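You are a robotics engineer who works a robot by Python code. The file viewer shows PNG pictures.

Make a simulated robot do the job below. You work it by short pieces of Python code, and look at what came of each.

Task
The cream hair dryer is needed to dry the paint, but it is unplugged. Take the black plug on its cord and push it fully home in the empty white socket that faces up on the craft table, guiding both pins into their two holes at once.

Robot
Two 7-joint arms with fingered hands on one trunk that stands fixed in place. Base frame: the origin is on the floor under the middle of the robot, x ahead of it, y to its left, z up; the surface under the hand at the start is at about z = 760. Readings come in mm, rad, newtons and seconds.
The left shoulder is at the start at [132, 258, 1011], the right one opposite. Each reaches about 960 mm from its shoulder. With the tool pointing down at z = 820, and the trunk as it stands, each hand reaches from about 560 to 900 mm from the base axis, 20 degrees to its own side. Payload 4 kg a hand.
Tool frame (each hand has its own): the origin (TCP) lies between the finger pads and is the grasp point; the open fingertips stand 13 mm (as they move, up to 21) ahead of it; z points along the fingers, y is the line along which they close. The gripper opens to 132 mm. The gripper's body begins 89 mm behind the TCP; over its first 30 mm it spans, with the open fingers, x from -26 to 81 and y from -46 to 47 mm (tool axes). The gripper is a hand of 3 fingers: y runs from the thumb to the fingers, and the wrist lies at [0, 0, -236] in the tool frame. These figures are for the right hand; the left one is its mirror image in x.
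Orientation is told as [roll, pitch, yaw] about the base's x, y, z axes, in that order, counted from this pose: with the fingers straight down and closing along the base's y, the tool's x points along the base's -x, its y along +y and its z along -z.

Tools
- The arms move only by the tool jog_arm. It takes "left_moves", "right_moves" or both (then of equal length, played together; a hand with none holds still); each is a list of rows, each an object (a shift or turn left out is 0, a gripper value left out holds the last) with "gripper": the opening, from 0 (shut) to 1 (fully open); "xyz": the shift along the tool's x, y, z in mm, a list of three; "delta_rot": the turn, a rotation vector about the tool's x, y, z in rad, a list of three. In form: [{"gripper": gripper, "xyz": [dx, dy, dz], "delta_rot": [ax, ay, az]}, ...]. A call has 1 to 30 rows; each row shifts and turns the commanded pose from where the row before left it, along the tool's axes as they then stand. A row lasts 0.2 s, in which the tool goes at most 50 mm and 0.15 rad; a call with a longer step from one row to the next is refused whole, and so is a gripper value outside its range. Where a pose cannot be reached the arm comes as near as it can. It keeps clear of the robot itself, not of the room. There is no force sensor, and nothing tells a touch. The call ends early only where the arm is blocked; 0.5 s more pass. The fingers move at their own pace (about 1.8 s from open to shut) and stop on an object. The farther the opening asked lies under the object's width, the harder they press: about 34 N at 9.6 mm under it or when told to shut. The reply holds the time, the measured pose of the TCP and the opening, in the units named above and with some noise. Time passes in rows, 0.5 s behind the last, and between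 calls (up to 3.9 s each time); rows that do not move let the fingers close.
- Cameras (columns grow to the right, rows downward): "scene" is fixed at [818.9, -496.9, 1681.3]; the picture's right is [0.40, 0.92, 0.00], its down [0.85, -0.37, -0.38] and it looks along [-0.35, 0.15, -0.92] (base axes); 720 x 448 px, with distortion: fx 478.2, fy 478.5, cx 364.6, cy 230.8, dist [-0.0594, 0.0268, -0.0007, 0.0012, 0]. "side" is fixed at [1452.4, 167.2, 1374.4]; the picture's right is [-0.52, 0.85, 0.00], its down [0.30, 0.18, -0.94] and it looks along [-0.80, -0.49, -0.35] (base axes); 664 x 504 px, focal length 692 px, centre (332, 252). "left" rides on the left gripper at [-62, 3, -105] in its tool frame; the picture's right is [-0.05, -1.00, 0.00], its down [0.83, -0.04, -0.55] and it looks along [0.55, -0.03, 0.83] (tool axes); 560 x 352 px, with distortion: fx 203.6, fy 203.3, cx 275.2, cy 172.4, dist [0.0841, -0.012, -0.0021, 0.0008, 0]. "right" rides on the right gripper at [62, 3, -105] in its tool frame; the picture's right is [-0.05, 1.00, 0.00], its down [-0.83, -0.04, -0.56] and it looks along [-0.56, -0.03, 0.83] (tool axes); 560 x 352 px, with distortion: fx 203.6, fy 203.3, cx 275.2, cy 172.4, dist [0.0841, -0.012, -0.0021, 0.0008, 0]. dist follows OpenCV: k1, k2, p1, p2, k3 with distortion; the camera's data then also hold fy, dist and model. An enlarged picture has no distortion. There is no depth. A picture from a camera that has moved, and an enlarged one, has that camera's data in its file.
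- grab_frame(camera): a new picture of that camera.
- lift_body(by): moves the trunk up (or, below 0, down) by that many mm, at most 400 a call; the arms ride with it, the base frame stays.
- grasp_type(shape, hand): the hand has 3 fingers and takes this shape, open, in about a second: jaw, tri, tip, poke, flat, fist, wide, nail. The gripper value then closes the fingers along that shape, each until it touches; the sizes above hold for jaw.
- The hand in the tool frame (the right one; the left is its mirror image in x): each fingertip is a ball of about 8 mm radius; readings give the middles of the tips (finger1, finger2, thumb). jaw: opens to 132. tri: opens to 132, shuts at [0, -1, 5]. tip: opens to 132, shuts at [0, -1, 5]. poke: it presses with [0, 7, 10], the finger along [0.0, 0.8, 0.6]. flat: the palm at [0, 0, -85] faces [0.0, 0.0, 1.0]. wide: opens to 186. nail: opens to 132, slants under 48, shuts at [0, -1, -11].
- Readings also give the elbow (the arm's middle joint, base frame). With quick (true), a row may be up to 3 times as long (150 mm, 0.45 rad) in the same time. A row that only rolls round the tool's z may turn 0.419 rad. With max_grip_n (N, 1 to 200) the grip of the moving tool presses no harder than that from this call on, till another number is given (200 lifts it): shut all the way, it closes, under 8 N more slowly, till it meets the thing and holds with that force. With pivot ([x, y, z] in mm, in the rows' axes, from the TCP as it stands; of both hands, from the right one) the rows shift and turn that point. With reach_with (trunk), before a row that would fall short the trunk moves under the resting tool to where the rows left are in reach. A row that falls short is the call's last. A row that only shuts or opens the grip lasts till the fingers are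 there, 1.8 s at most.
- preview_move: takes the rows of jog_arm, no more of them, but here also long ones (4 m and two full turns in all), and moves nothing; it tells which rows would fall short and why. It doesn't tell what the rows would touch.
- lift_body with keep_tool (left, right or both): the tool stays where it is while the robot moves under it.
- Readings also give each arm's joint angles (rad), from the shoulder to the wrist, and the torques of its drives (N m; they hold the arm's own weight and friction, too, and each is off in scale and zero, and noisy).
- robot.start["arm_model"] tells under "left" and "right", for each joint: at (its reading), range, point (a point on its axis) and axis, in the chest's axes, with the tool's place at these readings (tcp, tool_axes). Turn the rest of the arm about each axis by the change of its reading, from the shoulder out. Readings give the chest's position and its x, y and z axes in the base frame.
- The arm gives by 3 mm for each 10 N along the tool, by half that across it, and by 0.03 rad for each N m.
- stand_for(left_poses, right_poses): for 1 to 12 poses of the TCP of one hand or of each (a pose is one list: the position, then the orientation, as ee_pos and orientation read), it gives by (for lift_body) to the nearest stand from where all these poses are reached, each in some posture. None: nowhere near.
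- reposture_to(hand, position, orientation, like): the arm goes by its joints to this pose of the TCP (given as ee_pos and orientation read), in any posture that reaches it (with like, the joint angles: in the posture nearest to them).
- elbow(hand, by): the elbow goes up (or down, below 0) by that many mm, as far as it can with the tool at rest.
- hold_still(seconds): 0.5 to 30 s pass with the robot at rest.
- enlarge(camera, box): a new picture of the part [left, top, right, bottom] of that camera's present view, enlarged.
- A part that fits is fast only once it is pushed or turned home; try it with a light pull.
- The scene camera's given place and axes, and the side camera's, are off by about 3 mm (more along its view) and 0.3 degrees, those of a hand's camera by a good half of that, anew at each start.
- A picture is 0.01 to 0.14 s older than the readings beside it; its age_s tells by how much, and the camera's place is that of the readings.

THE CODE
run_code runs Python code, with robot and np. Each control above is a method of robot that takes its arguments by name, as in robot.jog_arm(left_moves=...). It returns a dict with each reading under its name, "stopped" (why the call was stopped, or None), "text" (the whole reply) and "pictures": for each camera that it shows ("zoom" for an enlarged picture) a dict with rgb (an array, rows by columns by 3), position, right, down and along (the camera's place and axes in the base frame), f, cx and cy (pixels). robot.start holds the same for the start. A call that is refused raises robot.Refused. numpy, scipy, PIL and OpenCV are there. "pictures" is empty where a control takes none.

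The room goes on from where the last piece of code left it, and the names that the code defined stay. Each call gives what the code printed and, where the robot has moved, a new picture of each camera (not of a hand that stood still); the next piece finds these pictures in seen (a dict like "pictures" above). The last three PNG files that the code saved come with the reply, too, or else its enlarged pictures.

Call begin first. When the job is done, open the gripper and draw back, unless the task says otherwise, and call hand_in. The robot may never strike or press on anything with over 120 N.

Request:
begin()

```text
The code runs in /workdir/runs/start0.
time_s: 0.0
left_ee_pos: [481.2, -97.8, 1051.3]
left_orientation: [0.0, -0.001, 0.002]
left_width: 132.1
left_shape: jaw
left_fingertips: [[-11.7, 74.5, 5.1], [12.8, 73.8, 5.1], [-0.4, -74.8, 4.2]]
left_joint angles: [2.257, 0.031, -1.185, 1.325, -1.351, 2.011, -0.168]
left_joint torques: [18.61, 1.75, 8.42, -1.13, 0.81, 0.04, 0.1]
left_elbow: [454.1, 239.6, 1126.0]
right_ee_pos: [464.8, -494.6, 1079.0]
right_orientation: [0.002, 0.003, -0.001]
right_width: 132.0
right_shape: jaw
right_fingertips: [[11.6, 74.0, 5.6], [-11.8, 74.5, 4.9], [-0.7, -75.1, 4.7]]
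right_joint angles: [0.682, 2.157, -0.005, 1.607, -0.979, 1.845, 1.599]
right_joint torques: [6.43, 13.45, 10.96, -5.63, 0.57, 0.02, 0.1]
right_elbow: [105.5, -544.3, 1197.2]
trunk travel left (down, up): [-75.0, 387.0]
chest position: [99.1, -2.4, 1024.4]
chest axes: [[0.927, 0.001, -0.3751], [-0.0002, 1.0, 0.0023], [0.3751, -0.002, 0.927]]
at 0 s; pictures: scene, right, left, side
```

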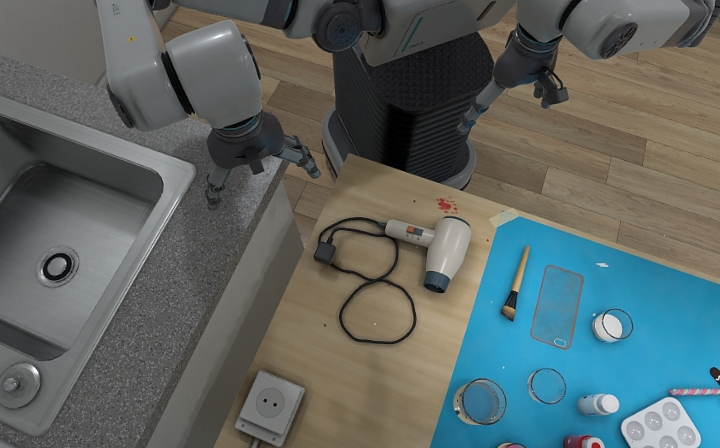

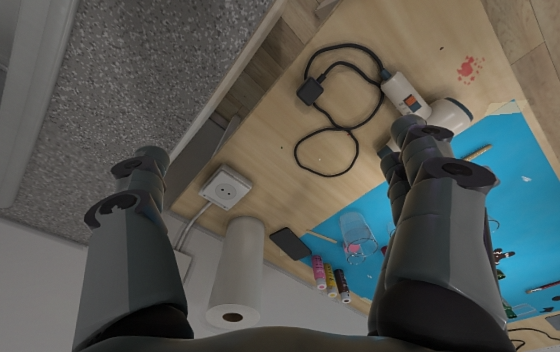

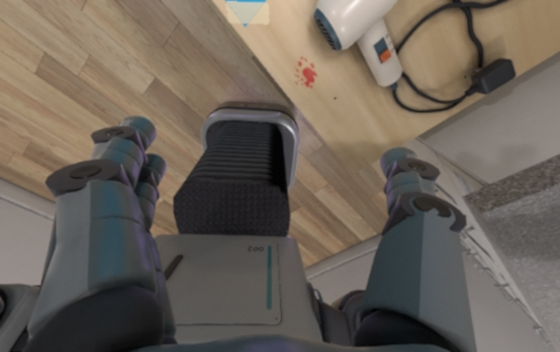

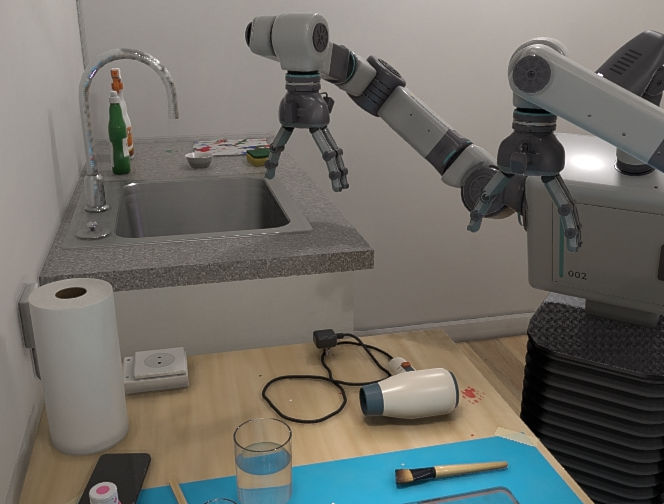

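```python
import json, pprint
print(robot.start.keys())
pprint.pprint(robot.start['arm_model'])
for k,v in robot.start['pictures'].items():
    print(k,{a:(b if a!='rgb' else b.shape) for a,b in v.items()})
from PIL import Image
def save(p,name):
    Image.fromarray(p['rgb'].astype(np.uint8)).save(name)
z1=robot.enlarge(camera='scene',box=[285,215,375,285]); save(z1['pictures']['zoom'],'a.png')
z2=robot.enlarge(camera='scene',box=[220,360,330,448]); save(z2['pictures']['zoom'],'b.png')
z3=robot.enlarge(camera='side',box=[290,310,380,375]); save(z3['pictures']['zoom'],'c.png')
for z in (z1,z2,z3): print({a:(b if a!='rgb' else b.shape) for a,b in z['pictures']['zoom'].items()})
print(z1['text'])
```

```text
dict_keys(['stopped', 'text', 'time_s', 'left_ee_pos', 'left_orientation', 'left_width', 'left_shape', 'left_fingertips', 'left_joint angles', 'left_joint torques', 'left_elbow', 'right_ee_pos', 'right_orientation', 'right_width', 'right_shape', 'right_fingertips', 'right_joint angles', 'right_joint torques', 'right_elbow', 'trunk travel left (down, up)', 'chest position', 'chest axes', 'pictures', 'arm_model'])
{'left': {'at': [2.25619,
                 0.03142,
                 -1.18525,
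                 1.32453,
                 -1.35019,
                 2.01132,
                 -0.16703],
          'axis': [[-0.0008, -1.0, 0.0021],
                   [-0.6371, 0.0022, 0.7708],
                   [-0.7704, -0.0322, -0.6367],
                   [0.5991, -0.3778, -0.7059],
                   [0.0234, 0.8895, -0.4563],
                   [0.912, 0.168, 0.3742],
                   [-0.3804, 0.0049, 0.9248]],
          'point': [[34.6, 186.9, -0.9],
                    [34.7, 260.5, -1.1],
                    [113.2, 263.7, 63.8],
                    [289.5, 242.2, 225.0],
                    [311.9, 144.3, 296.4],
                    [246.6, -91.9, 387.6],
                    [267.5, -92.1, 336.7]],
          'range': [[-1.15192, 2.96706],
                    [-0.40143, 2.56563],
                    [-2.56563, 2.56563],
                    [0.03491, 2.51327],
                    [-2.86234, 2.86234],
                    [-2.00713, 2.00713],
                    [-3.00197, 3.00197]],
          'slides': [False, False, False, False, False, False, False],
          'tcp': [336.5, -93.0, 169.0],
          'tool_axes': [[-0.9248, -0.0017, -0.3804],
                        [0.0003, 1.0, -0.0052],
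                        [0.3804, -0.0049, -0.9248]]},
 'right': {'at': [0.68207,
                  2.15653,
                  -0.00471,
                  1.60727,
                  -0.97843,
                  1.84516,
                  1.59907],
           'axis': [[-0.0008, -1.0, 0.0021],
                    [-0.7729, -0.0007, -0.6345],
                    [-0.3514, -0.8321, 0.429],
                    [-0.5246, 0.5546, 0.6459],
                    [0.7877, 0.0284, 0.6154],
                    [-0.025, 0.9996, -0.0141],
                    [0.379, -0.0036, -0.9254]],
           'point': [[34.3, -182.4, -0.1],
                     [34.3, -255.9, 0.0],
                     [-1.5, -340.7, 43.7],
                     [-60.6, -538.6, 165.6],
                     [23.0, -561.4, 253.2],
                     [220.9, -489.1, 408.1],
                     [241.7, -489.3, 357.2]],
           'range': [[-1.15192, 2.96706],
                     [-0.40143, 2.56563],
                     [-2.56563, 2.56563],
                     [0.03491, 2.51327],
                     [-2.86234, 2.86234],
                     [-2.00713, 2.00713],
                     [-3.00197, 3.00197]],
           'slides': [False, False, False, False, False, False, False],
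           'tcp': [310.5, -490.0, 189.4],
           'tool_axes': [[-0.9254, -0.0003, -0.379],
                         [0.0011, 1.0, -0.0034],
                         [0.379, -0.0036, -0.9254]]}}
scene {'position': array([ 818.9, -496.9, 1681.3]), 'right': array([0.4008, 0.9162, 0.    ]), 'down': array([ 0.846 , -0.3701, -0.3839]), 'along': array([-0.3518,  0.1539, -0.9234]), 'f': 478.2, 'cx': 364.6, 'cy': 230.8, 'fy': 478.5, 'dist': array([-0.0594,  0.0268, -0.0007,  0.0012,  0.    ]), 'model': 'radial', 'age_s': 0.014, 'rgb': (448, 720, 3)}
right {'position': array([ 405.7, -490.5, 1182.5]), 'right': array([0.0497, 0.9988, 0.001 ]), 'down': array([ 0.8315, -0.0419,  0.554 ]), 'along': array([ 0.5533, -0.0267, -0.8325]), 'f': 203.6, 'cx': 275.2, 'cy': 172.4, 'fy': 203.3, 'dist': array([ 0.0841, -0.012 , -0.0021,  0.0008,  0.    ]), 'model': 'radial', 'age_s': 0.023, 'rgb': (352, 560, 3)}
left {'position': array([ 541.8,  -93.5, 1155.6]), 'right': array([ 5.420e-02, -9.986e-01, -1.000e-04]), 'down': array([-0.8304, -0.0451,  0.5553]), 'along': array([-0.5544, -0.0301, -0.8317]), 'f': 203.6, 'cx': 275.2, 'cy': 172.4, 'fy': 203.3, 'dist': array([ 0.0841, -0.012 , -0.0021,  0.0008,  0.    ]), 'model': 'radial', 'age_s': 0.02, 'rgb': (352, 560, 3)}
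side {'position': array([1452.4,  167.2, 1374.4]), 'right': array([-0.5213,  0.8534,  0.    ]), 'down': array([ 0.2967,  0.1812, -0.9376]), 'along': array([-0.8002, -0.4888, -0.3476]), 'f': 692.4, 'cx': 332.0, 'cy': 252.0, 'age_s': 0.019, 'rgb': (504, 664, 3)}
{'position': array([ 818.9, -496.9, 1681.3]), 'right': array([0.4008, 0.9162, 0.    ]), 'down': array([ 0.846 , -0.3701, -0.3839]), 'along': array([-0.3518,  0.1539, -0.9234]), 'f': 3067.9, 'cx': 582.7, 'cy': 101.3, 'age_s': 0.014, 'rgb': (450, 720, 3)}
{'position': array([ 818.9, -496.9, 1681.3]), 'right': array([0.4008, 0.9162, 0.    ]), 'down': array([ 0.846 , -0.3701, -0.3839]), 'along': array([-0.3518,  0.1539, -0.9234]), 'f': 2360.6, 'cx': 809.5, 'cy': -640.7, 'age_s': 0.014, 'rgb': (450, 720, 3)}
{'position': array([1452.4,  167.2, 1374.4]), 'right': array([-0.5213,  0.8534,  0.    ]), 'down': array([ 0.2967,  0.1812, -0.9376]), 'along': array([-0.8002, -0.4888, -0.3476]), 'f': 5108.1, 'cx': 309.9, 'cy': -415.7, 'age_s': 0.019, 'rgb': (504, 664, 3)}
6.42 times; it has an f, cx and cy of its own
at 0 s; pictures: a.png, b.png, c.png
```

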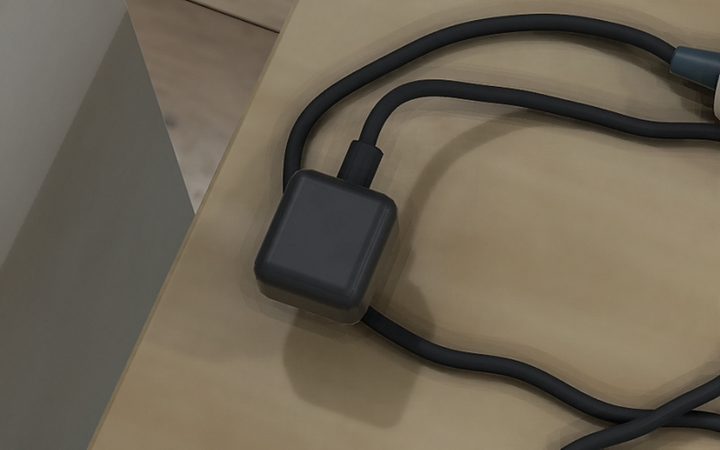

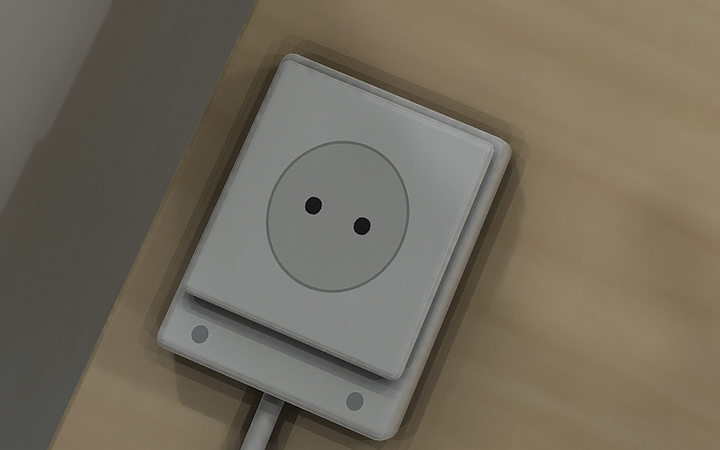

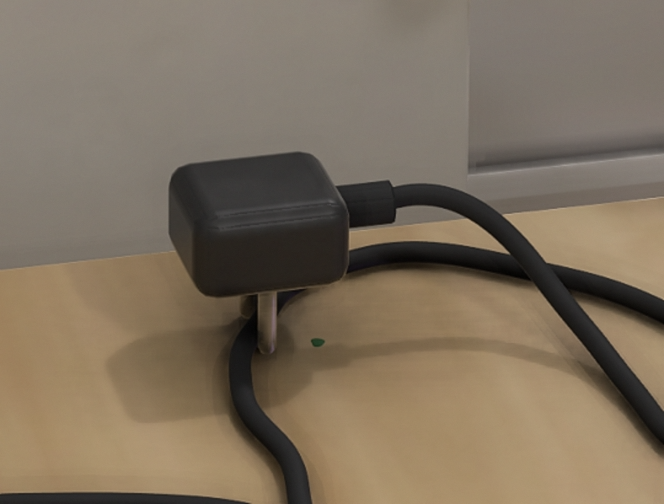

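```python
import cv2
def ray(p,u,v):
    f=p['f']; fy=p.get('fy',f)
    if 'dist' in p and p['dist'] is not None:
        K=np.array([[f,0,p['cx']],[0,fy,p['cy']],[0,0,1]])
        x,y=cv2.undistortPoints(np.array([[[u,v]]],float),K,np.array(p['dist'])).ravel()
    else: x,y=(u-p['cx'])/f,(v-p['cy'])/fy
    d=x*np.array(p['right'])+y*np.array(p['down'])+np.array(p['along'])
    return np.array(p['position'],float),d/np.linalg.norm(d)
def onz(p,u,v,z):
    o,d=ray(p,u,v); return o+d*(z-o[2])/d[2]
def tri(*obs):
    A=np.zeros((3,3));b=np.zeros(3);rs=[]
    for p,u,v in obs:
        o,d=ray(p,u,v);M=np.eye(3)-np.outer(d,d);A+=M;b+=M@o;rs.append((o,M))
    X=np.linalg.solve(A,b)
    return X,[round(float(np.linalg.norm(M@(X-o))),2) for o,M in rs]
def proj(p,X):
    X=np.atleast_2d(X)-np.array(p['position'])
    c=np.stack([X@np.array(p['right']),X@np.array(p['down']),X@np.array(p['along'])],1)
    f=p['f'];fy=p.get('fy',f)
    K=np.array([[f,0,p['cx']],[0,fy,p['cy']],[0,0,1]])
    dist=np.array(p['dist']) if 'dist' in p else np.zeros(5)
    return cv2.projectPoints(c,np.zeros(3),np.zeros(3),K,dist)[0].reshape(-1,2)
def zoom(cam,box,name=None):
    z=robot.enlarge(camera=cam,box=[int(b) for b in box])['pictures']['zoom']
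    if name: save(z,name)
    return z
np.set_printoptions(precision=2,suppress=True)
Z_plug_scene=z1['pictures']['zoom'];Z_sock_scene=z2['pictures']['zoom'];Z_plug_side=z3['pictures']['zoom']
Z_sock_side=zoom('side',[110,330,210,405],'a.png')
Z_plug_r=zoom('right',[275,55,365,125],'b.png')
Z_plug_l=zoom('left',[450,40,540,110],'c.png')
```

```text
at 0 s; pictures: a.png, b.png, c.png
```

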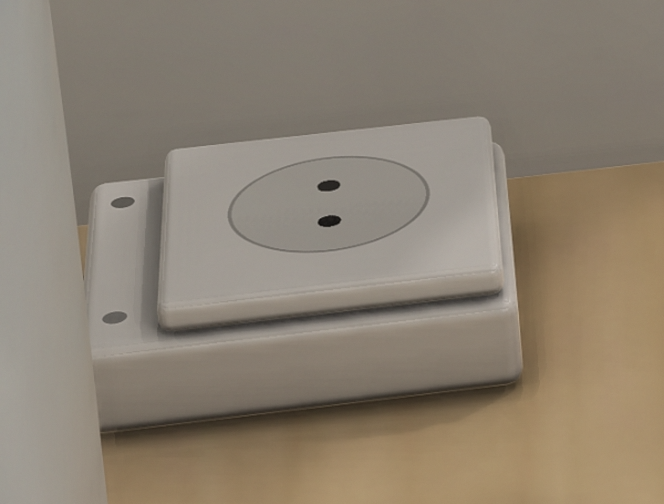

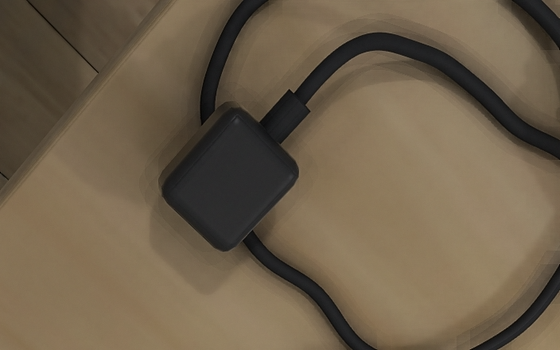

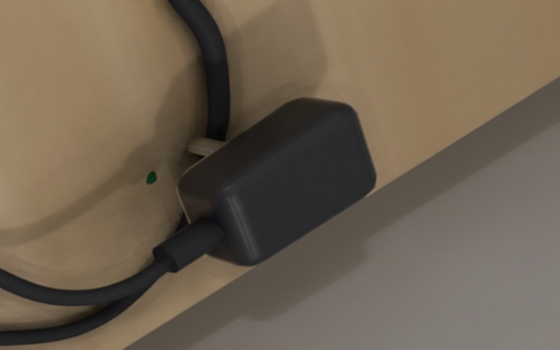

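```python
h1=tri((Z_sock_scene,313.5,205.5),(Z_sock_side,329,185.5));h2=tri((Z_sock_scene,362,226),(Z_sock_side,329.5,221))
print(h1,h2,np.linalg.norm(h1[0]-h2[0]),h2[0]-h1[0])
print('screws',tri((Z_sock_scene,200,334),(Z_sock_side,122.5,202.5)),tri((Z_sock_scene,355,401),(Z_sock_side,114.5,318)))
print('green',tri((Z_plug_side,318,342),(Z_plug_l,152,177)))
print('pin tip',tri((Z_plug_side,267,352),(Z_plug_l,190,148)))
print('top ctr',tri((Z_plug_scene,328,234),(Z_plug_side,255,183),(Z_plug_r,232,180),(Z_plug_l,300,183)))
print('relief end',tri((Z_plug_scene,367,148),(Z_plug_side,394,201),(Z_plug_r,298,100),(Z_plug_l,165,258)))
for n,uv in dict(a=(301,168),b=(399,201),c=(358,310),d=(251,268)).items(): print(n,onz(Z_plug_scene,*uv,803))
S=robot.start['pictures']
for uv in [(349,154),(300,260),(215,448),(515,210),(719,285)]: print(uv,onz(S['scene'],*uv,760))
print('dryer',onz(S['scene'],387,228,780),onz(S['scene'],455,220,790),onz(S['scene'],436,285,790))
```

```text
(array([ 705.85, -639.94,  787.77]), [1.73, 1.73]) (array([ 719.32, -626.43,  787.76]), [1.68, 1.68]) 19.082670318219154 [13.47 13.52 -0.  ]
screws (array([ 729.21, -692.11,  778.78]), [1.77, 1.77]) (array([ 771.79, -649.26,  778.86]), [1.59, 1.59])
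green (array([ 488.13, -420.05,  754.9 ]), [0.71, 0.71])
pin tip (array([ 497.76, -428.97,  753.99]), [0.64, 0.64])
top ctr (array([ 492.88, -435.06,  796.85]), [4.1, 0.29, 3.01, 1.8])
relief end (array([ 467.91, -411.82,  788.11]), [4.85, 2.18, 3.23, 0.51])
a [ 469.93 -438.71  803.  ]
b [ 492.02 -415.24  803.  ]
c [ 519.57 -439.9   803.  ]
d [ 494.13 -464.6   803.  ]
(349, 154) [ 283.39 -300.8   760.  ]
(300, 260) [ 474.15 -489.83  760.  ]
(215, 448) [ 744.8 -755.7  760. ]
(515, 210) [552.6  -29.96 760.  ]
(719, 285) [867.25 269.98 760.  ]
dryer [ 488.21 -302.21  780.  ] [ 531.43 -169.8   790.  ] [ 638.39 -267.47  790.  ]
at 0 s; pictures: none, as the robot has not moved
```

```python
print('counter corner',tri((S['scene'],289,163),(S['side'],373,250)))
print('roll top',tri((S['right'],232,317),(S['side'],70,293)))
for uv in [(289,163),(145,440),(200,335)]: print(uv,onz(S['scene'],*uv,900))
for uv in [(373,250),(42,278)]: print(uv,onz(S['side'],*uv,900))
print('roll base',onz(S['side'],88,437,757), onz(S['side'],48,437,757))
print('wall', onz(S['side'],20,500,757),onz(S['side'],42,400,757))
print(robot.stand_for(right_poses=[[494,-437,786,0,0,-0.785],[712,-633,800,0,0,-0.785],[712,-633,880,0,0,-0.785],[494,-437,900,0,0,-0.785]])['text'])
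from scipy.spatial.transform import Rotation as Rot
R0=np.diag([-1.,1,-1])
def Rm(rpy): return Rot.from_euler('xyz',rpy).as_matrix()@R0
def rpy(R): return Rot.from_matrix(R@R0.T).as_euler('xyz')
last=robot.start
def pose(h,r=None):
    r=r or last
    return np.array(r[h+'_ee_pos'],float),Rm(r[h+'_orientation'])
def rows_to(p0,Ra,p1,Rb,step=40,rstep=0.12,n=None,grip=None):
    p1=np.array(p1,float)
    rv=Rot.from_matrix(Ra.T@Rb).as_rotvec()
    if n is None: n=int(max(1,np.ceil(np.linalg.norm(p1-p0)/step),np.ceil(np.linalg.norm(rv)/rstep)))
    rows=[];R=Ra.copy()
    for i in range(n):
        r={'xyz':(R.T@(p1-p0)/n).tolist(),'delta_rot':(rv/n).tolist()}
        if grip is not None: r['gripper']=grip
        rows.append(r);R=R@Rot.from_rotvec(rv/n).as_matrix()
    return rows
p,R=pose('right');Rg=Rm([0,0,-np.pi/4])
rows=rows_to(p,R,[494,-437,950],Rg,n=4)+rows_to(np.array([494,-437,950.]),Rg,[494,-437,786],Rg,n=2)+rows_to(np.array([494,-437,786.]),Rg,[494,-437,860],Rg,n=1)+rows_to(np.array([494,-437,860.]),Rg,[712,-633,860],Rg,n=4)+rows_to(np.array([712,-633,860.]),Rg,[712,-633,795],Rg,n=2)
print(robot.preview_move(right_moves=rows)['text'])
```

```text
counter corner (array([ 331.43, -434.42,  903.42]), [10.1, 10.1])
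roll top (array([ 889.14, -603.46,  986.45]), [0.09, 0.09])
(289, 163) [ 337.32 -441.89  900.  ]
(145, 440) [ 703.5  -812.48  900.  ]
(200, 335) [ 582.46 -687.95  900.  ]
(373, 250) [ 308.08 -436.36  900.  ]
(42, 278) [ 745.13 -873.07  900.  ]
roll base [ 897.86 -597.82  757.  ] [ 928.94 -648.71  757.  ]
wall [1037.72 -563.14  757.  ] [ 868.31 -742.55  757.  ]
by: None
every row is in reach
right fingertips at the last pose, as now bent (base frame): [[755.0, -572.0, 792.0], [772.0, -589.0, 792.0], [658.0, -686.0, 793.0]]
at 0 s; pictures: scene, side
```

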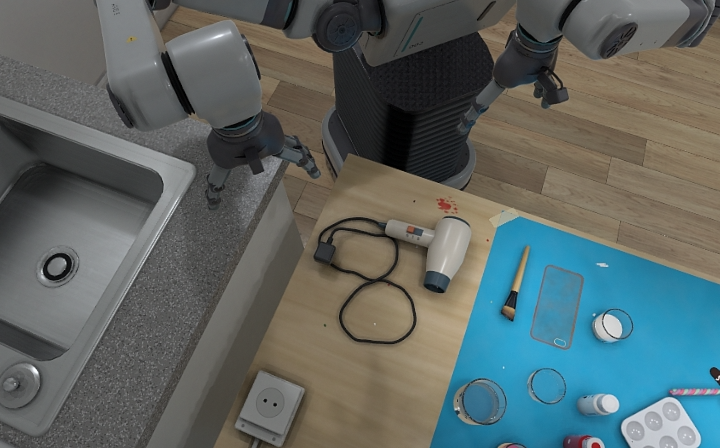

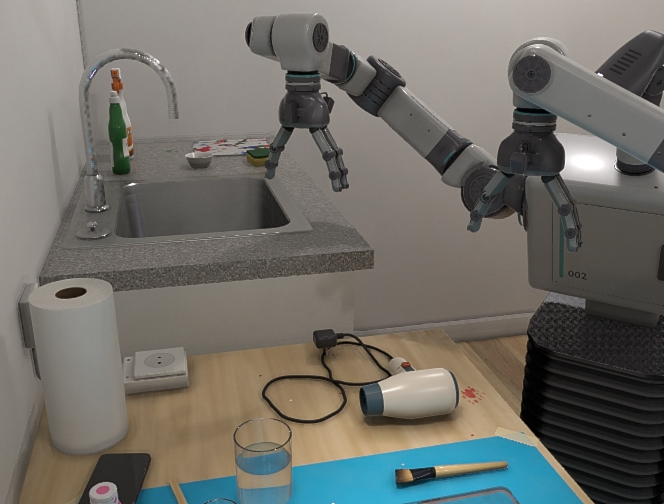

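```python
cmd={'right':(np.array(last['right_ee_pos'],float),Rm([0,0,0])),'left':(np.array(last['left_ee_pos'],float),Rm([0,0,0]))}
def show(r,h):
    print('t',r['time_s'],'stopped',r['stopped'],h,r[h+'_ee_pos'],r[h+'_orientation'],'w',r[h+'_width'],'elbow',r[h+'_elbow'])
    print('  q',r[h+'_joint angles'],'tau',r[h+'_joint torques'],'tips',r[h+'_fingertips'],'chest',r['chest position'])
def go(h,p1,R1=None,step=40,rstep=0.12,n=None,grip=None,frommeas=False,**kw):
    global last
    p0,Ra=pose(h) if frommeas else cmd[h]
    if R1 is None: R1=Ra
    rows=rows_to(p0,Ra,p1,R1,step,rstep,n,grip)
    r=robot.jog_arm(**{h+'_moves':rows},**kw)
    last=r; cmd[h]=(np.array(p1,float),R1)
    show(r,h)
    if r['stopped']: print(r['text'])
    return r
r=go('right',[494,-437,1000],Rg)
r=go('right',[494,-437,900],Rg,step=30)
print(r['text'])
```

```text
t 2.7 stopped None right [493.2, -436.7, 1000.1] [0.003, 0.004, -0.786] w 132.0 elbow [117.6, -510.4, 1237.8]
  q [0.572, 2.304, -0.115, 1.803, -0.84, 1.52, 2.452] tau [7.5, 12.32, 10.18, -7.49, 0.67, 0.09, 0.0] tips [[11.6, 74.0, 5.6], [-11.8, 74.5, 4.9], [-0.7, -75.1, 4.7]] chest [99.2, -2.2, 1024.3]
t 4.0 stopped None right [494.7, -435.2, 900.3] [0.003, 0.004, -0.786] w 132.0 elbow [133.8, -529.0, 1218.4]
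  q [0.518, 2.234, -0.222, 1.932, -0.955, 1.314, 2.513] tau [7.75, 12.07, 10.44, -5.54, 0.64, 0.07, 0.12] tips [[11.6, 74.0, 5.6], [-11.8, 74.5, 4.9], [-0.7, -75.1, 4.7]] chest [99.6, -2.3, 1024.2]
time_s: 4.0
left_ee_pos: [481.4, -97.6, 1050.9]
left_orientation: [0.0, -0.001, 0.002]
left_width: 132.1
left_shape: jaw
left_fingertips: [[-11.7, 74.5, 5.1], [12.8, 73.8, 5.1], [-0.4, -74.8, 4.2]]
left_joint angles: [2.257, 0.031, -1.185, 1.325, -1.349, 2.012, -0.166]
left_joint torques: [18.94, 2.2, 8.81, -0.55, 0.89, 0.11, 0.13]
left_elbow: [452.6, 241.3, 1127.4]
right_ee_pos: [494.7, -435.2, 900.3]
right_orientation: [0.003, 0.004, -0.786]
right_width: 132.0
right_shape: jaw
right_fingertips: [[11.6, 74.0, 5.6], [-11.8, 74.5, 4.9], [-0.7, -75.1, 4.7]]
right_joint angles: [0.518, 2.234, -0.222, 1.932, -0.955, 1.314, 2.513]
right_joint torques: [7.75, 12.07, 10.44, -5.54, 0.64, 0.07, 0.12]
right_elbow: [133.8, -529.0, 1218.4]
right joints allow a turn about the tool's z of: [0.698, -5.585]
trunk travel left (down, up): [-75.0, 387.0]
chest position: [99.6, -2.3, 1024.2]
chest axes: [[0.9268, 0.0008, -0.3757], [0.0, 1.0, 0.0022], [0.3757, -0.002, 0.9267]]
at 4 s; pictures: scene, right, side
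```

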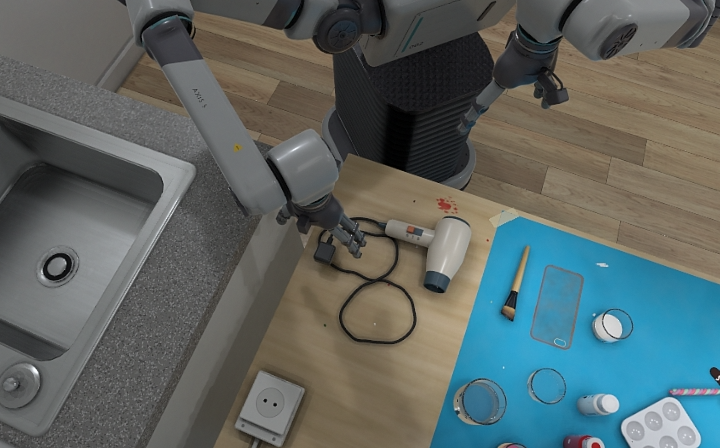

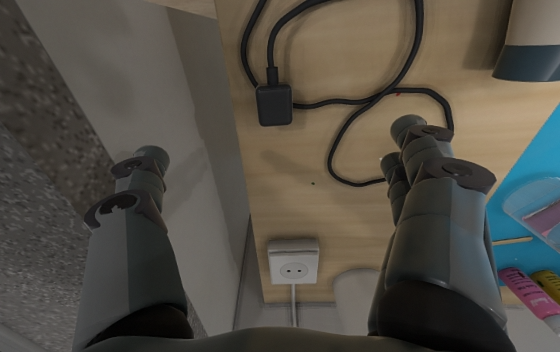

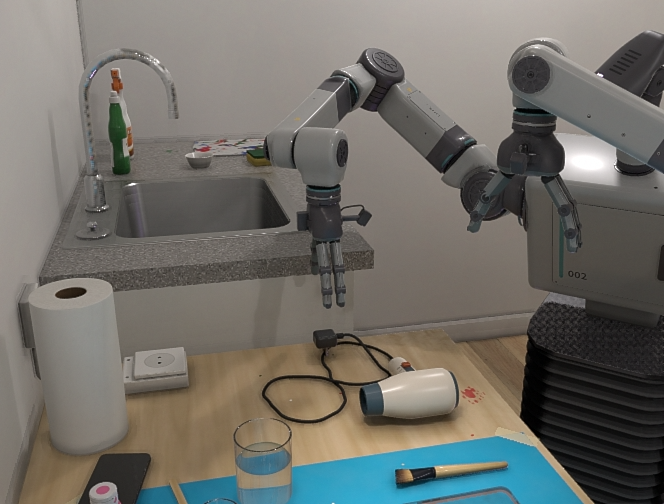

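```python
Zr2=zoom('right',[230,65,323,135],'a.png')
Zr2s=zoom('right',[248,232,341,292],'b.png')
Zs2=zoom('side',[300,320,360,362],'c.png')
for z in (Zr2,Zr2s,Zs2): print({a:(b if a!='rgb' else b.shape) for a,b in z.items()})
```

```text
{'position': array([ 453.9, -389.2, 1005.1]), 'right': array([0.74, 0.67, 0.  ]), 'down': array([ 0.56, -0.62,  0.55]), 'along': array([ 0.37, -0.41, -0.84]), 'f': 1049.3, 'cx': 273.4, 'cy': 541.0, 'age_s': 0.044, 'rgb': (350, 560, 3)}
{'position': array([ 453.9, -389.2, 1005.1]), 'right': array([0.74, 0.67, 0.  ]), 'down': array([ 0.56, -0.62,  0.55]), 'along': array([ 0.37, -0.41, -0.84]), 'f': 1227.5, 'cx': 166.0, 'cy': -355.4, 'age_s': 0.044, 'rgb': (350, 560, 3)}
{'position': array([1452.4,  167.2, 1374.4]), 'right': array([-0.52,  0.85,  0.  ]), 'down': array([ 0.3 ,  0.18, -0.94]), 'along': array([-0.8 , -0.49, -0.35]), 'f': 7662.2, 'cx': 354.1, 'cy': -732.9, 'age_s': 0.04, 'rgb': (504, 664, 3)}
at 4 s; pictures: a.png, b.png, c.png
```

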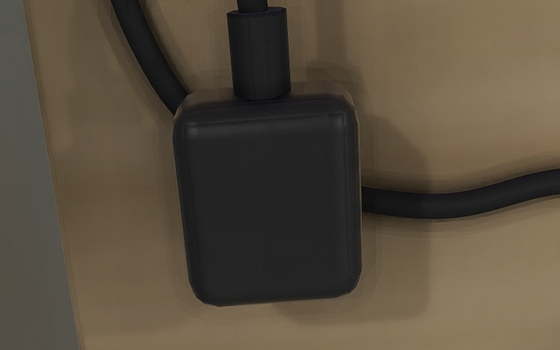

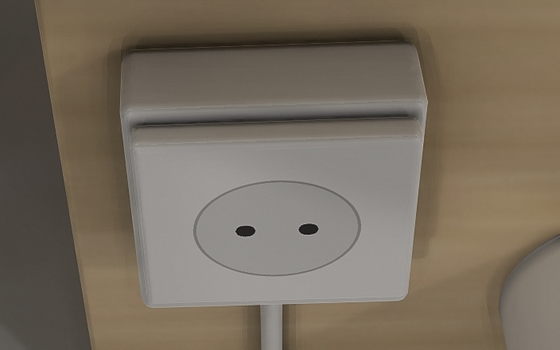

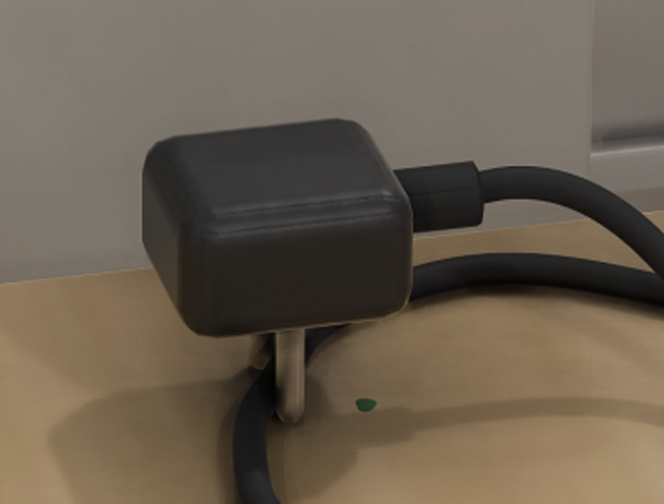

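```python
from scipy.spatial import ConvexHull
from scipy.optimize import least_squares
from scipy.ndimage import map_coordinates, gaussian_filter
# sphere dirs
ii=np.arange(600)+.5; ph=np.arccos(1-2*ii/600); th=np.pi*(1+5**.5)*ii
SD=np.stack([np.cos(th)*np.sin(ph),np.sin(th)*np.sin(ph),np.cos(ph)],1)
SG=np.array([[i,j,k] for i in(-1,1) for j in (-1,1) for k in (-1,1)],float)
def pproj(p,X):
    X=np.atleast_2d(X)-p['position'];z=X@p['along']
    return np.stack([p['f']*(X@p['right'])/z+p['cx'],p['f']*(X@p['down'])/z+p['cy']],1)
ANG=np.linspace(0,2*np.pi,180,endpoint=False);NN=np.stack([np.cos(ANG),np.sin(ANG)],1)
def boxpts(c,R,h,r):
    P=(SG*(np.array(h)-r))[:,None,:]+r*SD[None]
    return P.reshape(-1,3)@R.T+c
def outline(p,c,R,h,r,off=(0,0),ds=6):
    uv=pproj(p,boxpts(c,R,h,r))+off
    H=uv[ConvexHull(uv).vertices];H=np.vstack([H,H[:1]])
    s=np.r_[0,np.cumsum(np.linalg.norm(np.diff(H,axis=0),axis=1))]
    t=np.arange(0,s[-1],ds)
    f=lambda t:np.stack([np.interp(t%s[-1],s,H[:,0]),np.interp(t%s[-1],s,H[:,1])],1)
    P=f(t);T=f(t+2)-f(t-2);T/=np.linalg.norm(T,axis=1)[:,None]
    N=np.stack([T[:,1],-T[:,0]],1)
    if np.mean(np.sum(N*(P-P.mean(0)),1))<0:N=-N
    return P,N
def edges(p,P,N,w=12,minc=6):
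    g=gaussian_filter(p['rgb'].astype(float).mean(2),1.0)
    s=np.arange(-w,w+.01,.25)
    Q=P[:,None]+N[:,None]*s[None,:,None]
    V=map_coordinates(g,[Q[...,1],Q[...,0]],order=1,mode='nearest')
    L=np.log(V+10)
    D=L[:,8:]-L[:,:-8];k=D.argmax(1);ok=(V[np.arange(len(P)),k+8]-V[np.arange(len(P)),k])>minc
    return (P+N*s[k+4][:,None])[ok],N[ok]
def supp(p,c,R,h,r,E,N,off):
    # signed distance of edge pts E to the model outline (convex)
    C=(SG*(np.array(h)-r))@R.T+c
    uv=pproj(p,boxpts(c,R,h,r))+off
    eq=ConvexHull(uv).equations
    return (E@eq[:,:2].T+eq[:,2]).max(1)
def fitbox(views,c,R,h,r,free_dims=True,sig=None,ws=(25,14,8,5),offs=None):
    n=len(views);offs=np.zeros((n,2)) if offs is None else offs
    sig=sig or [2.0]*n
    h=np.array(h,float)
    for w in ws:
        ED=[edges(p,*outline(p,c,R,h,r,offs[i]),w=w) for i,p in enumerate(views)]
        sc=[np.linalg.norm(c-p['position'])/p['f'] for p in views]
        def un(x): return c+x[:3],Rot.from_rotvec(x[3:6]/50).as_matrix()@R,h+x[6:9]*free_dims,r+x[9]*free_dims,offs+x[10:].reshape(n,2)/np.array(sc)[:,None]
        def res(x):
            c_,R_,h_,r_,o_=un(x);out=[]
            for i,p in enumerate(views):
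                out.append(supp(p,c_,R_,h_,r_,*ED[i],o_[i])*sc[i]); out.append(0.2*o_[i]*sc[i]/sig[i])
            out.append(x[6:10]*1e-3)
            return np.concatenate(out)
        s=least_squares(res,np.zeros(10+2*n),loss='cauchy',f_scale=0.25,diff_step=None,x_scale=1,jac='2-point',max_nfev=30)
        c,R,h,r,offs=un(s.x)
    return c,R,h,r,offs,np.median(np.abs(s.fun)),sc
def overlay(p,c,R,h,r,off=(0,0),pins=True,extra=None):
    im=np.clip(255*(p['rgb']/255.)**0.6,0,255).astype(np.uint8).copy()
    P,N=outline(p,c,R,h,r,off)
    for q in P: cv2.circle(im,tuple(int(round(v)) for v in q),1,(0,255,0),-1)
    if pins:
        for s in(-1,1):
            a,b=pproj(p,np.array([[0,s*9.5,h[2]],[0,s*9.5,h[2]+19]])@R.T+c)+off
            cv2.line(im,tuple(int(round(v)) for v in a),tuple(int(round(v)) for v in b),(255,0,0),1)
    if extra is not None:
        for q in pproj(p,extra): cv2.drawMarker(im,tuple(int(round(v)) for v in q),(0,255,255),cv2.MARKER_CROSS,9)
    return im
def tile(ims,name,cols=2):
    H=max(i.shape[0] for i in ims);W=max(i.shape[1] for i in ims)
    T=np.zeros((H*((len(ims)+cols-1)//cols),W*cols,3),np.uint8)
    for k,i in enumerate(ims): T[(k//cols)*H:(k//cols)*H+i.shape[0],(k%cols)*W:(k%cols)*W+i.shape[1]]=i
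    Image.fromarray(T).save(name)
views=[Zr2,Z_plug_r,Z_plug_l,Z_plug_scene,Z_plug_side]
c,Rp,hd,rr,offs,e,sc=fitbox(views,np.array([493,-436,785.]),Rg,[20,17,11.5],4,sig=[1,1.5,2,4,5])
print(c,np.degrees(rpy(Rp)),hd,rr,offs*np.array(sc)[:,None],e)
tile([overlay(p,c,Rp,hd,rr,offs[i]) for i,p in enumerate(views)],'a.png')
```

```text
[ 493.76 -432.43  789.81] [ -0.09  -0.52 -43.67] [19.69 17.64 11.75] 6.120364335506933 [[-1.24 -0.78]
 [-0.52 -0.1 ]
 [-0.82  1.01]
 [-7.87  1.41]
 [-1.06  3.01]] 0.08535550513059112
at 4 s; pictures: a.png
```

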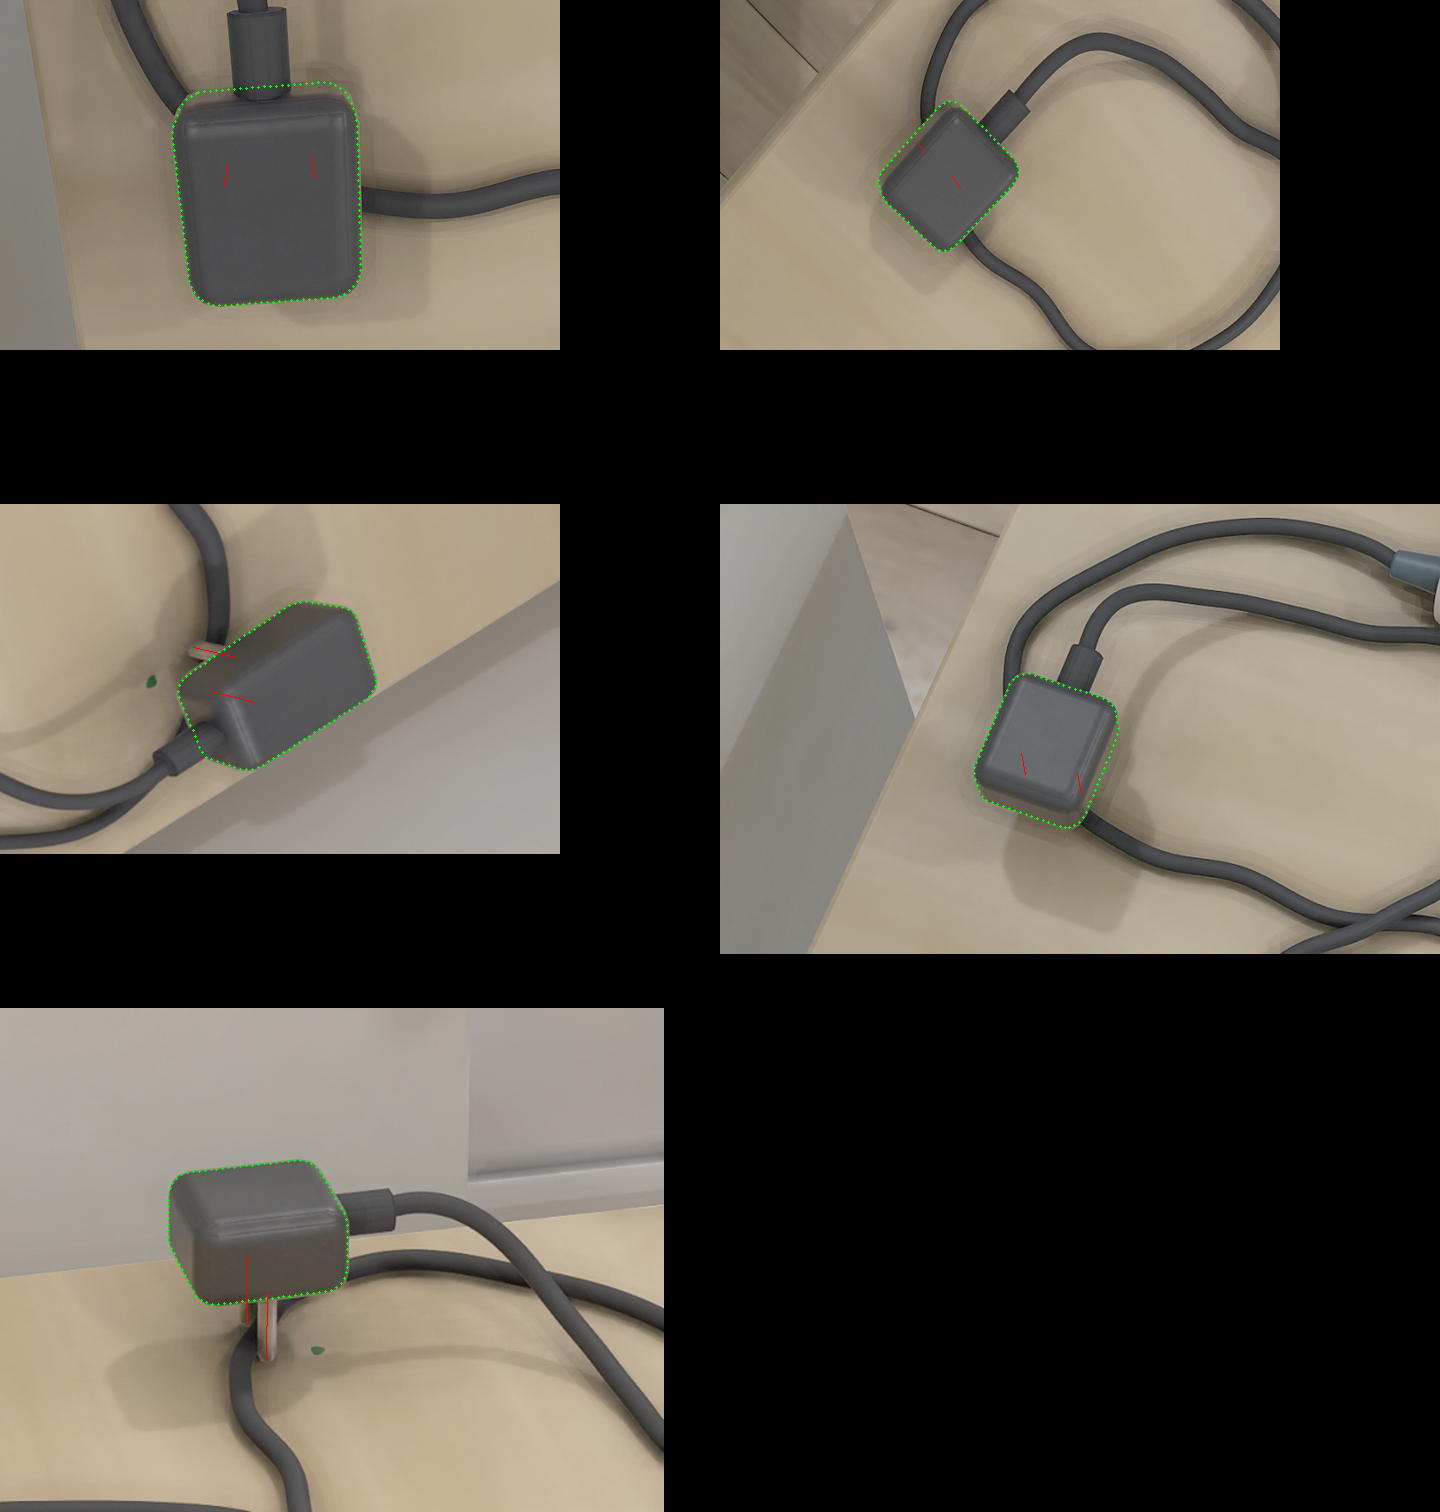

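```python
HD=hd.copy();RR=rr
Rg2=Rm([0,0,np.radians(-43.7)])
r=go('right',[493.5,-433.5,870],Rg2,grip=60/132,n=5,frommeas=True)
r=go('right',[493.5,-433.5,825],step=15)
Zr3=zoom('right',[200,90,360,190]);Zs3=zoom('side',[285,285,375,365]);Zl3=zoom('left',[440,40,560,130]);Zc3=zoom('scene',[270,205,380,285])
tile([overlay(p,c,Rp,HD,RR) for p in (Zr3,Zs3,Zl3,Zc3)],'a.png')
```

```text
t 5.4 stopped None right [492.4, -433.7, 869.7] [-0.002, -0.001, -0.766] w 72.0 elbow [137.9, -536.0, 1208.2]
  q [0.496, 2.204, -0.244, 1.969, -1.012, 1.258, 2.529] tau [8.22, 12.19, 11.25, -6.05, 0.59, 0.03, 0.07] tips [[11.5, 39.4, 4.8], [-12.5, 39.7, 4.6], [0.2, -46.3, 4.0]] chest [101.1, -1.8, 1023.3]
t 6.5 stopped None right [489.9, -434.7, 825.1] [0.0, -0.003, -0.768] w 60.0 elbow [153.6, -541.7, 1197.1]
  q [0.429, 2.175, -0.274, 1.991, -1.072, 1.166, 2.555] tau [8.54, 13.38, 11.23, -4.63, 0.61, 0.07, 0.07] tips [[12.3, 38.0, 4.7], [-11.9, 38.4, 5.5], [-0.1, -39.4, 4.5]] chest [101.1, -1.9, 1023.3]
at 7 s; pictures: scene, right, side, a.png
```

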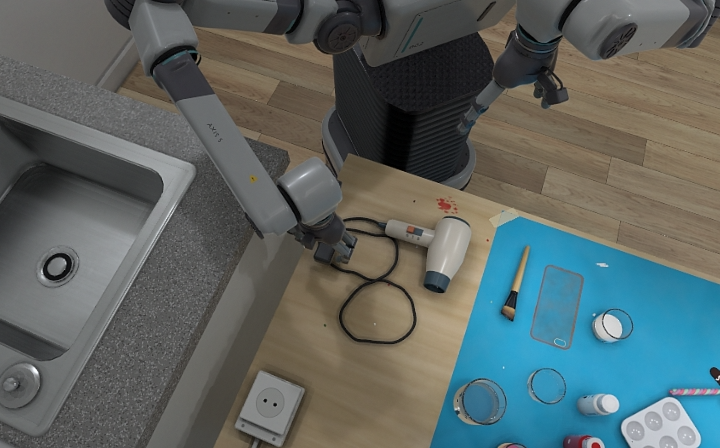

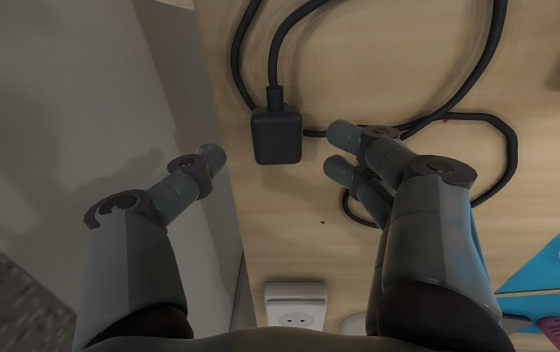

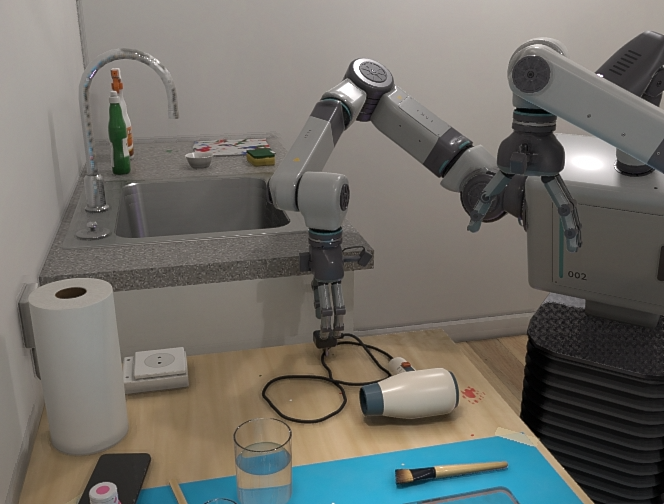

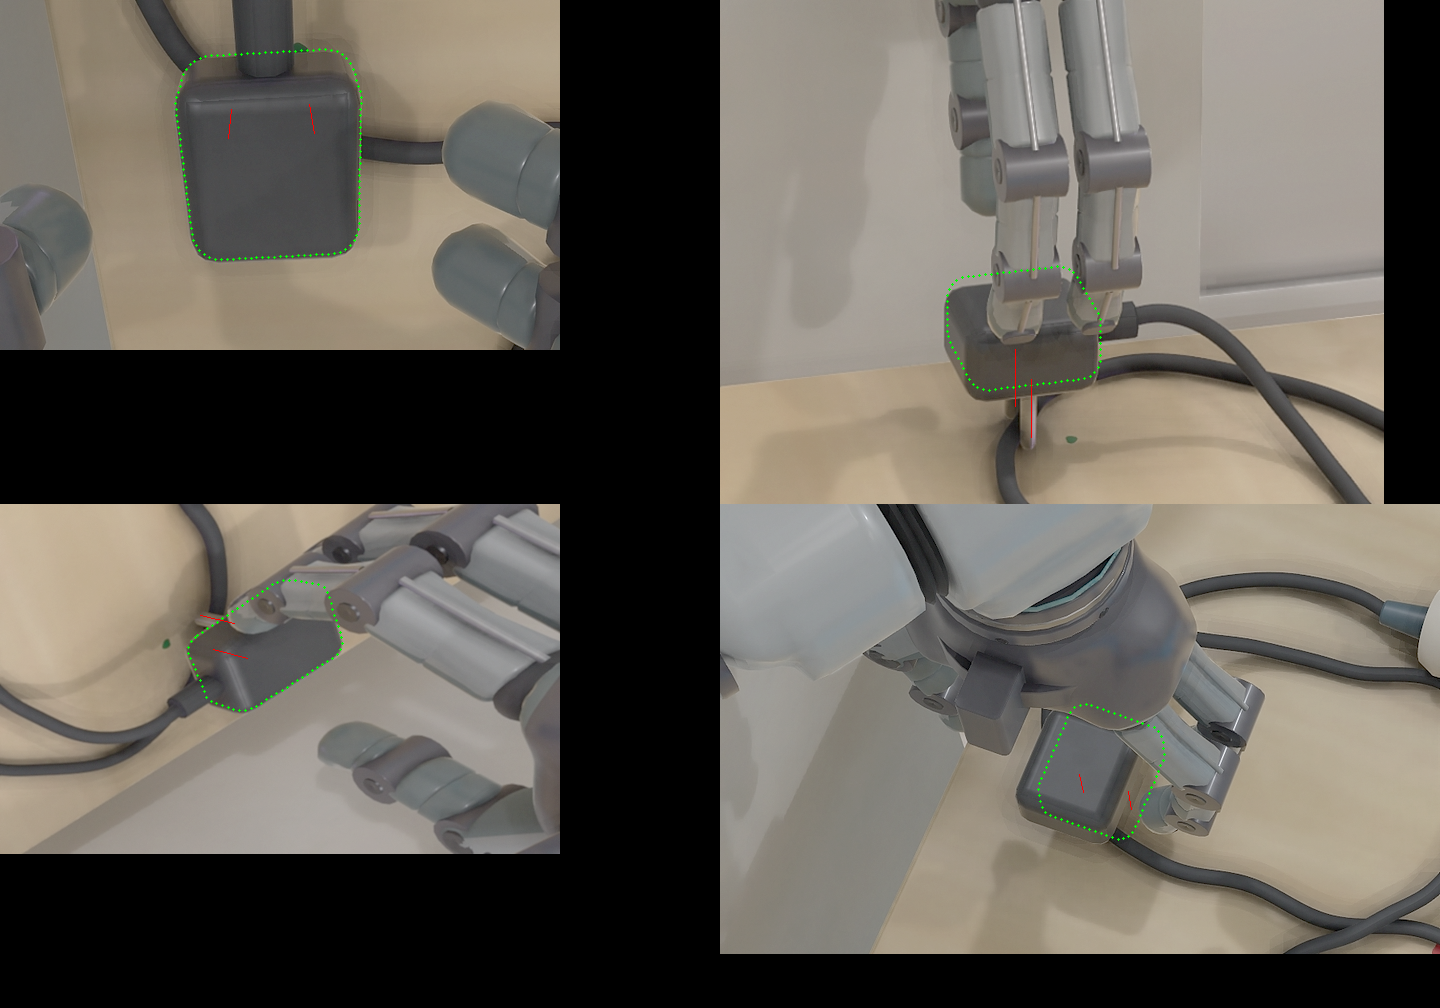

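```python
r=robot.hold_still(seconds=0.5);last=r;show(r,'right')
p,R=pose('right')
tips=np.array(r['right_fingertips'])@R.T+p
print(tips)
def circ(im,p,X,rad,col=(0,255,255)):
    uv=pproj(p,X+rad*SD);H=uv[ConvexHull(uv).vertices]
    cv2.polylines(im,[np.round(H*16).astype(np.int32)],True,col,1,cv2.LINE_AA,4)
Zr3=zoom('right',[180,90,380,200])
ims=[]
for z in (Zr3,Zs3,Zl3):
    im=overlay(z,c,Rp,HD,RR)
    for t in tips: circ(im,z,t,8)
    ims.append(im)
tile(ims,'a.png')
print('cam in tool',R.T@(Zr3['position']-p),R.T@Zr3['along'])
```

```text
t 7.0 stopped None right [490.0, -434.5, 825.5] [0.0, -0.003, -0.768] w 60.0 elbow [153.6, -541.7, 1197.1]
  q [0.431, 2.175, -0.274, 1.991, -1.072, 1.166, 2.555] tau [8.52, 12.69, 10.76, -5.08, 0.63, 0.01, 0.05] tips [[12.3, 38.0, 4.7], [-11.9, 38.4, 5.5], [-0.1, -39.4, 4.5]] chest [101.0, -1.8, 1023.3]
[[ 507.56 -398.63  820.76]
 [ 525.25 -415.16  820.04]
 [ 462.71 -462.92  821.  ]]
cam in tool [  59.27    5.99 -104.18] [-0.55 -0.03  0.83]
at 7 s; pictures: scene, side, a.png
```

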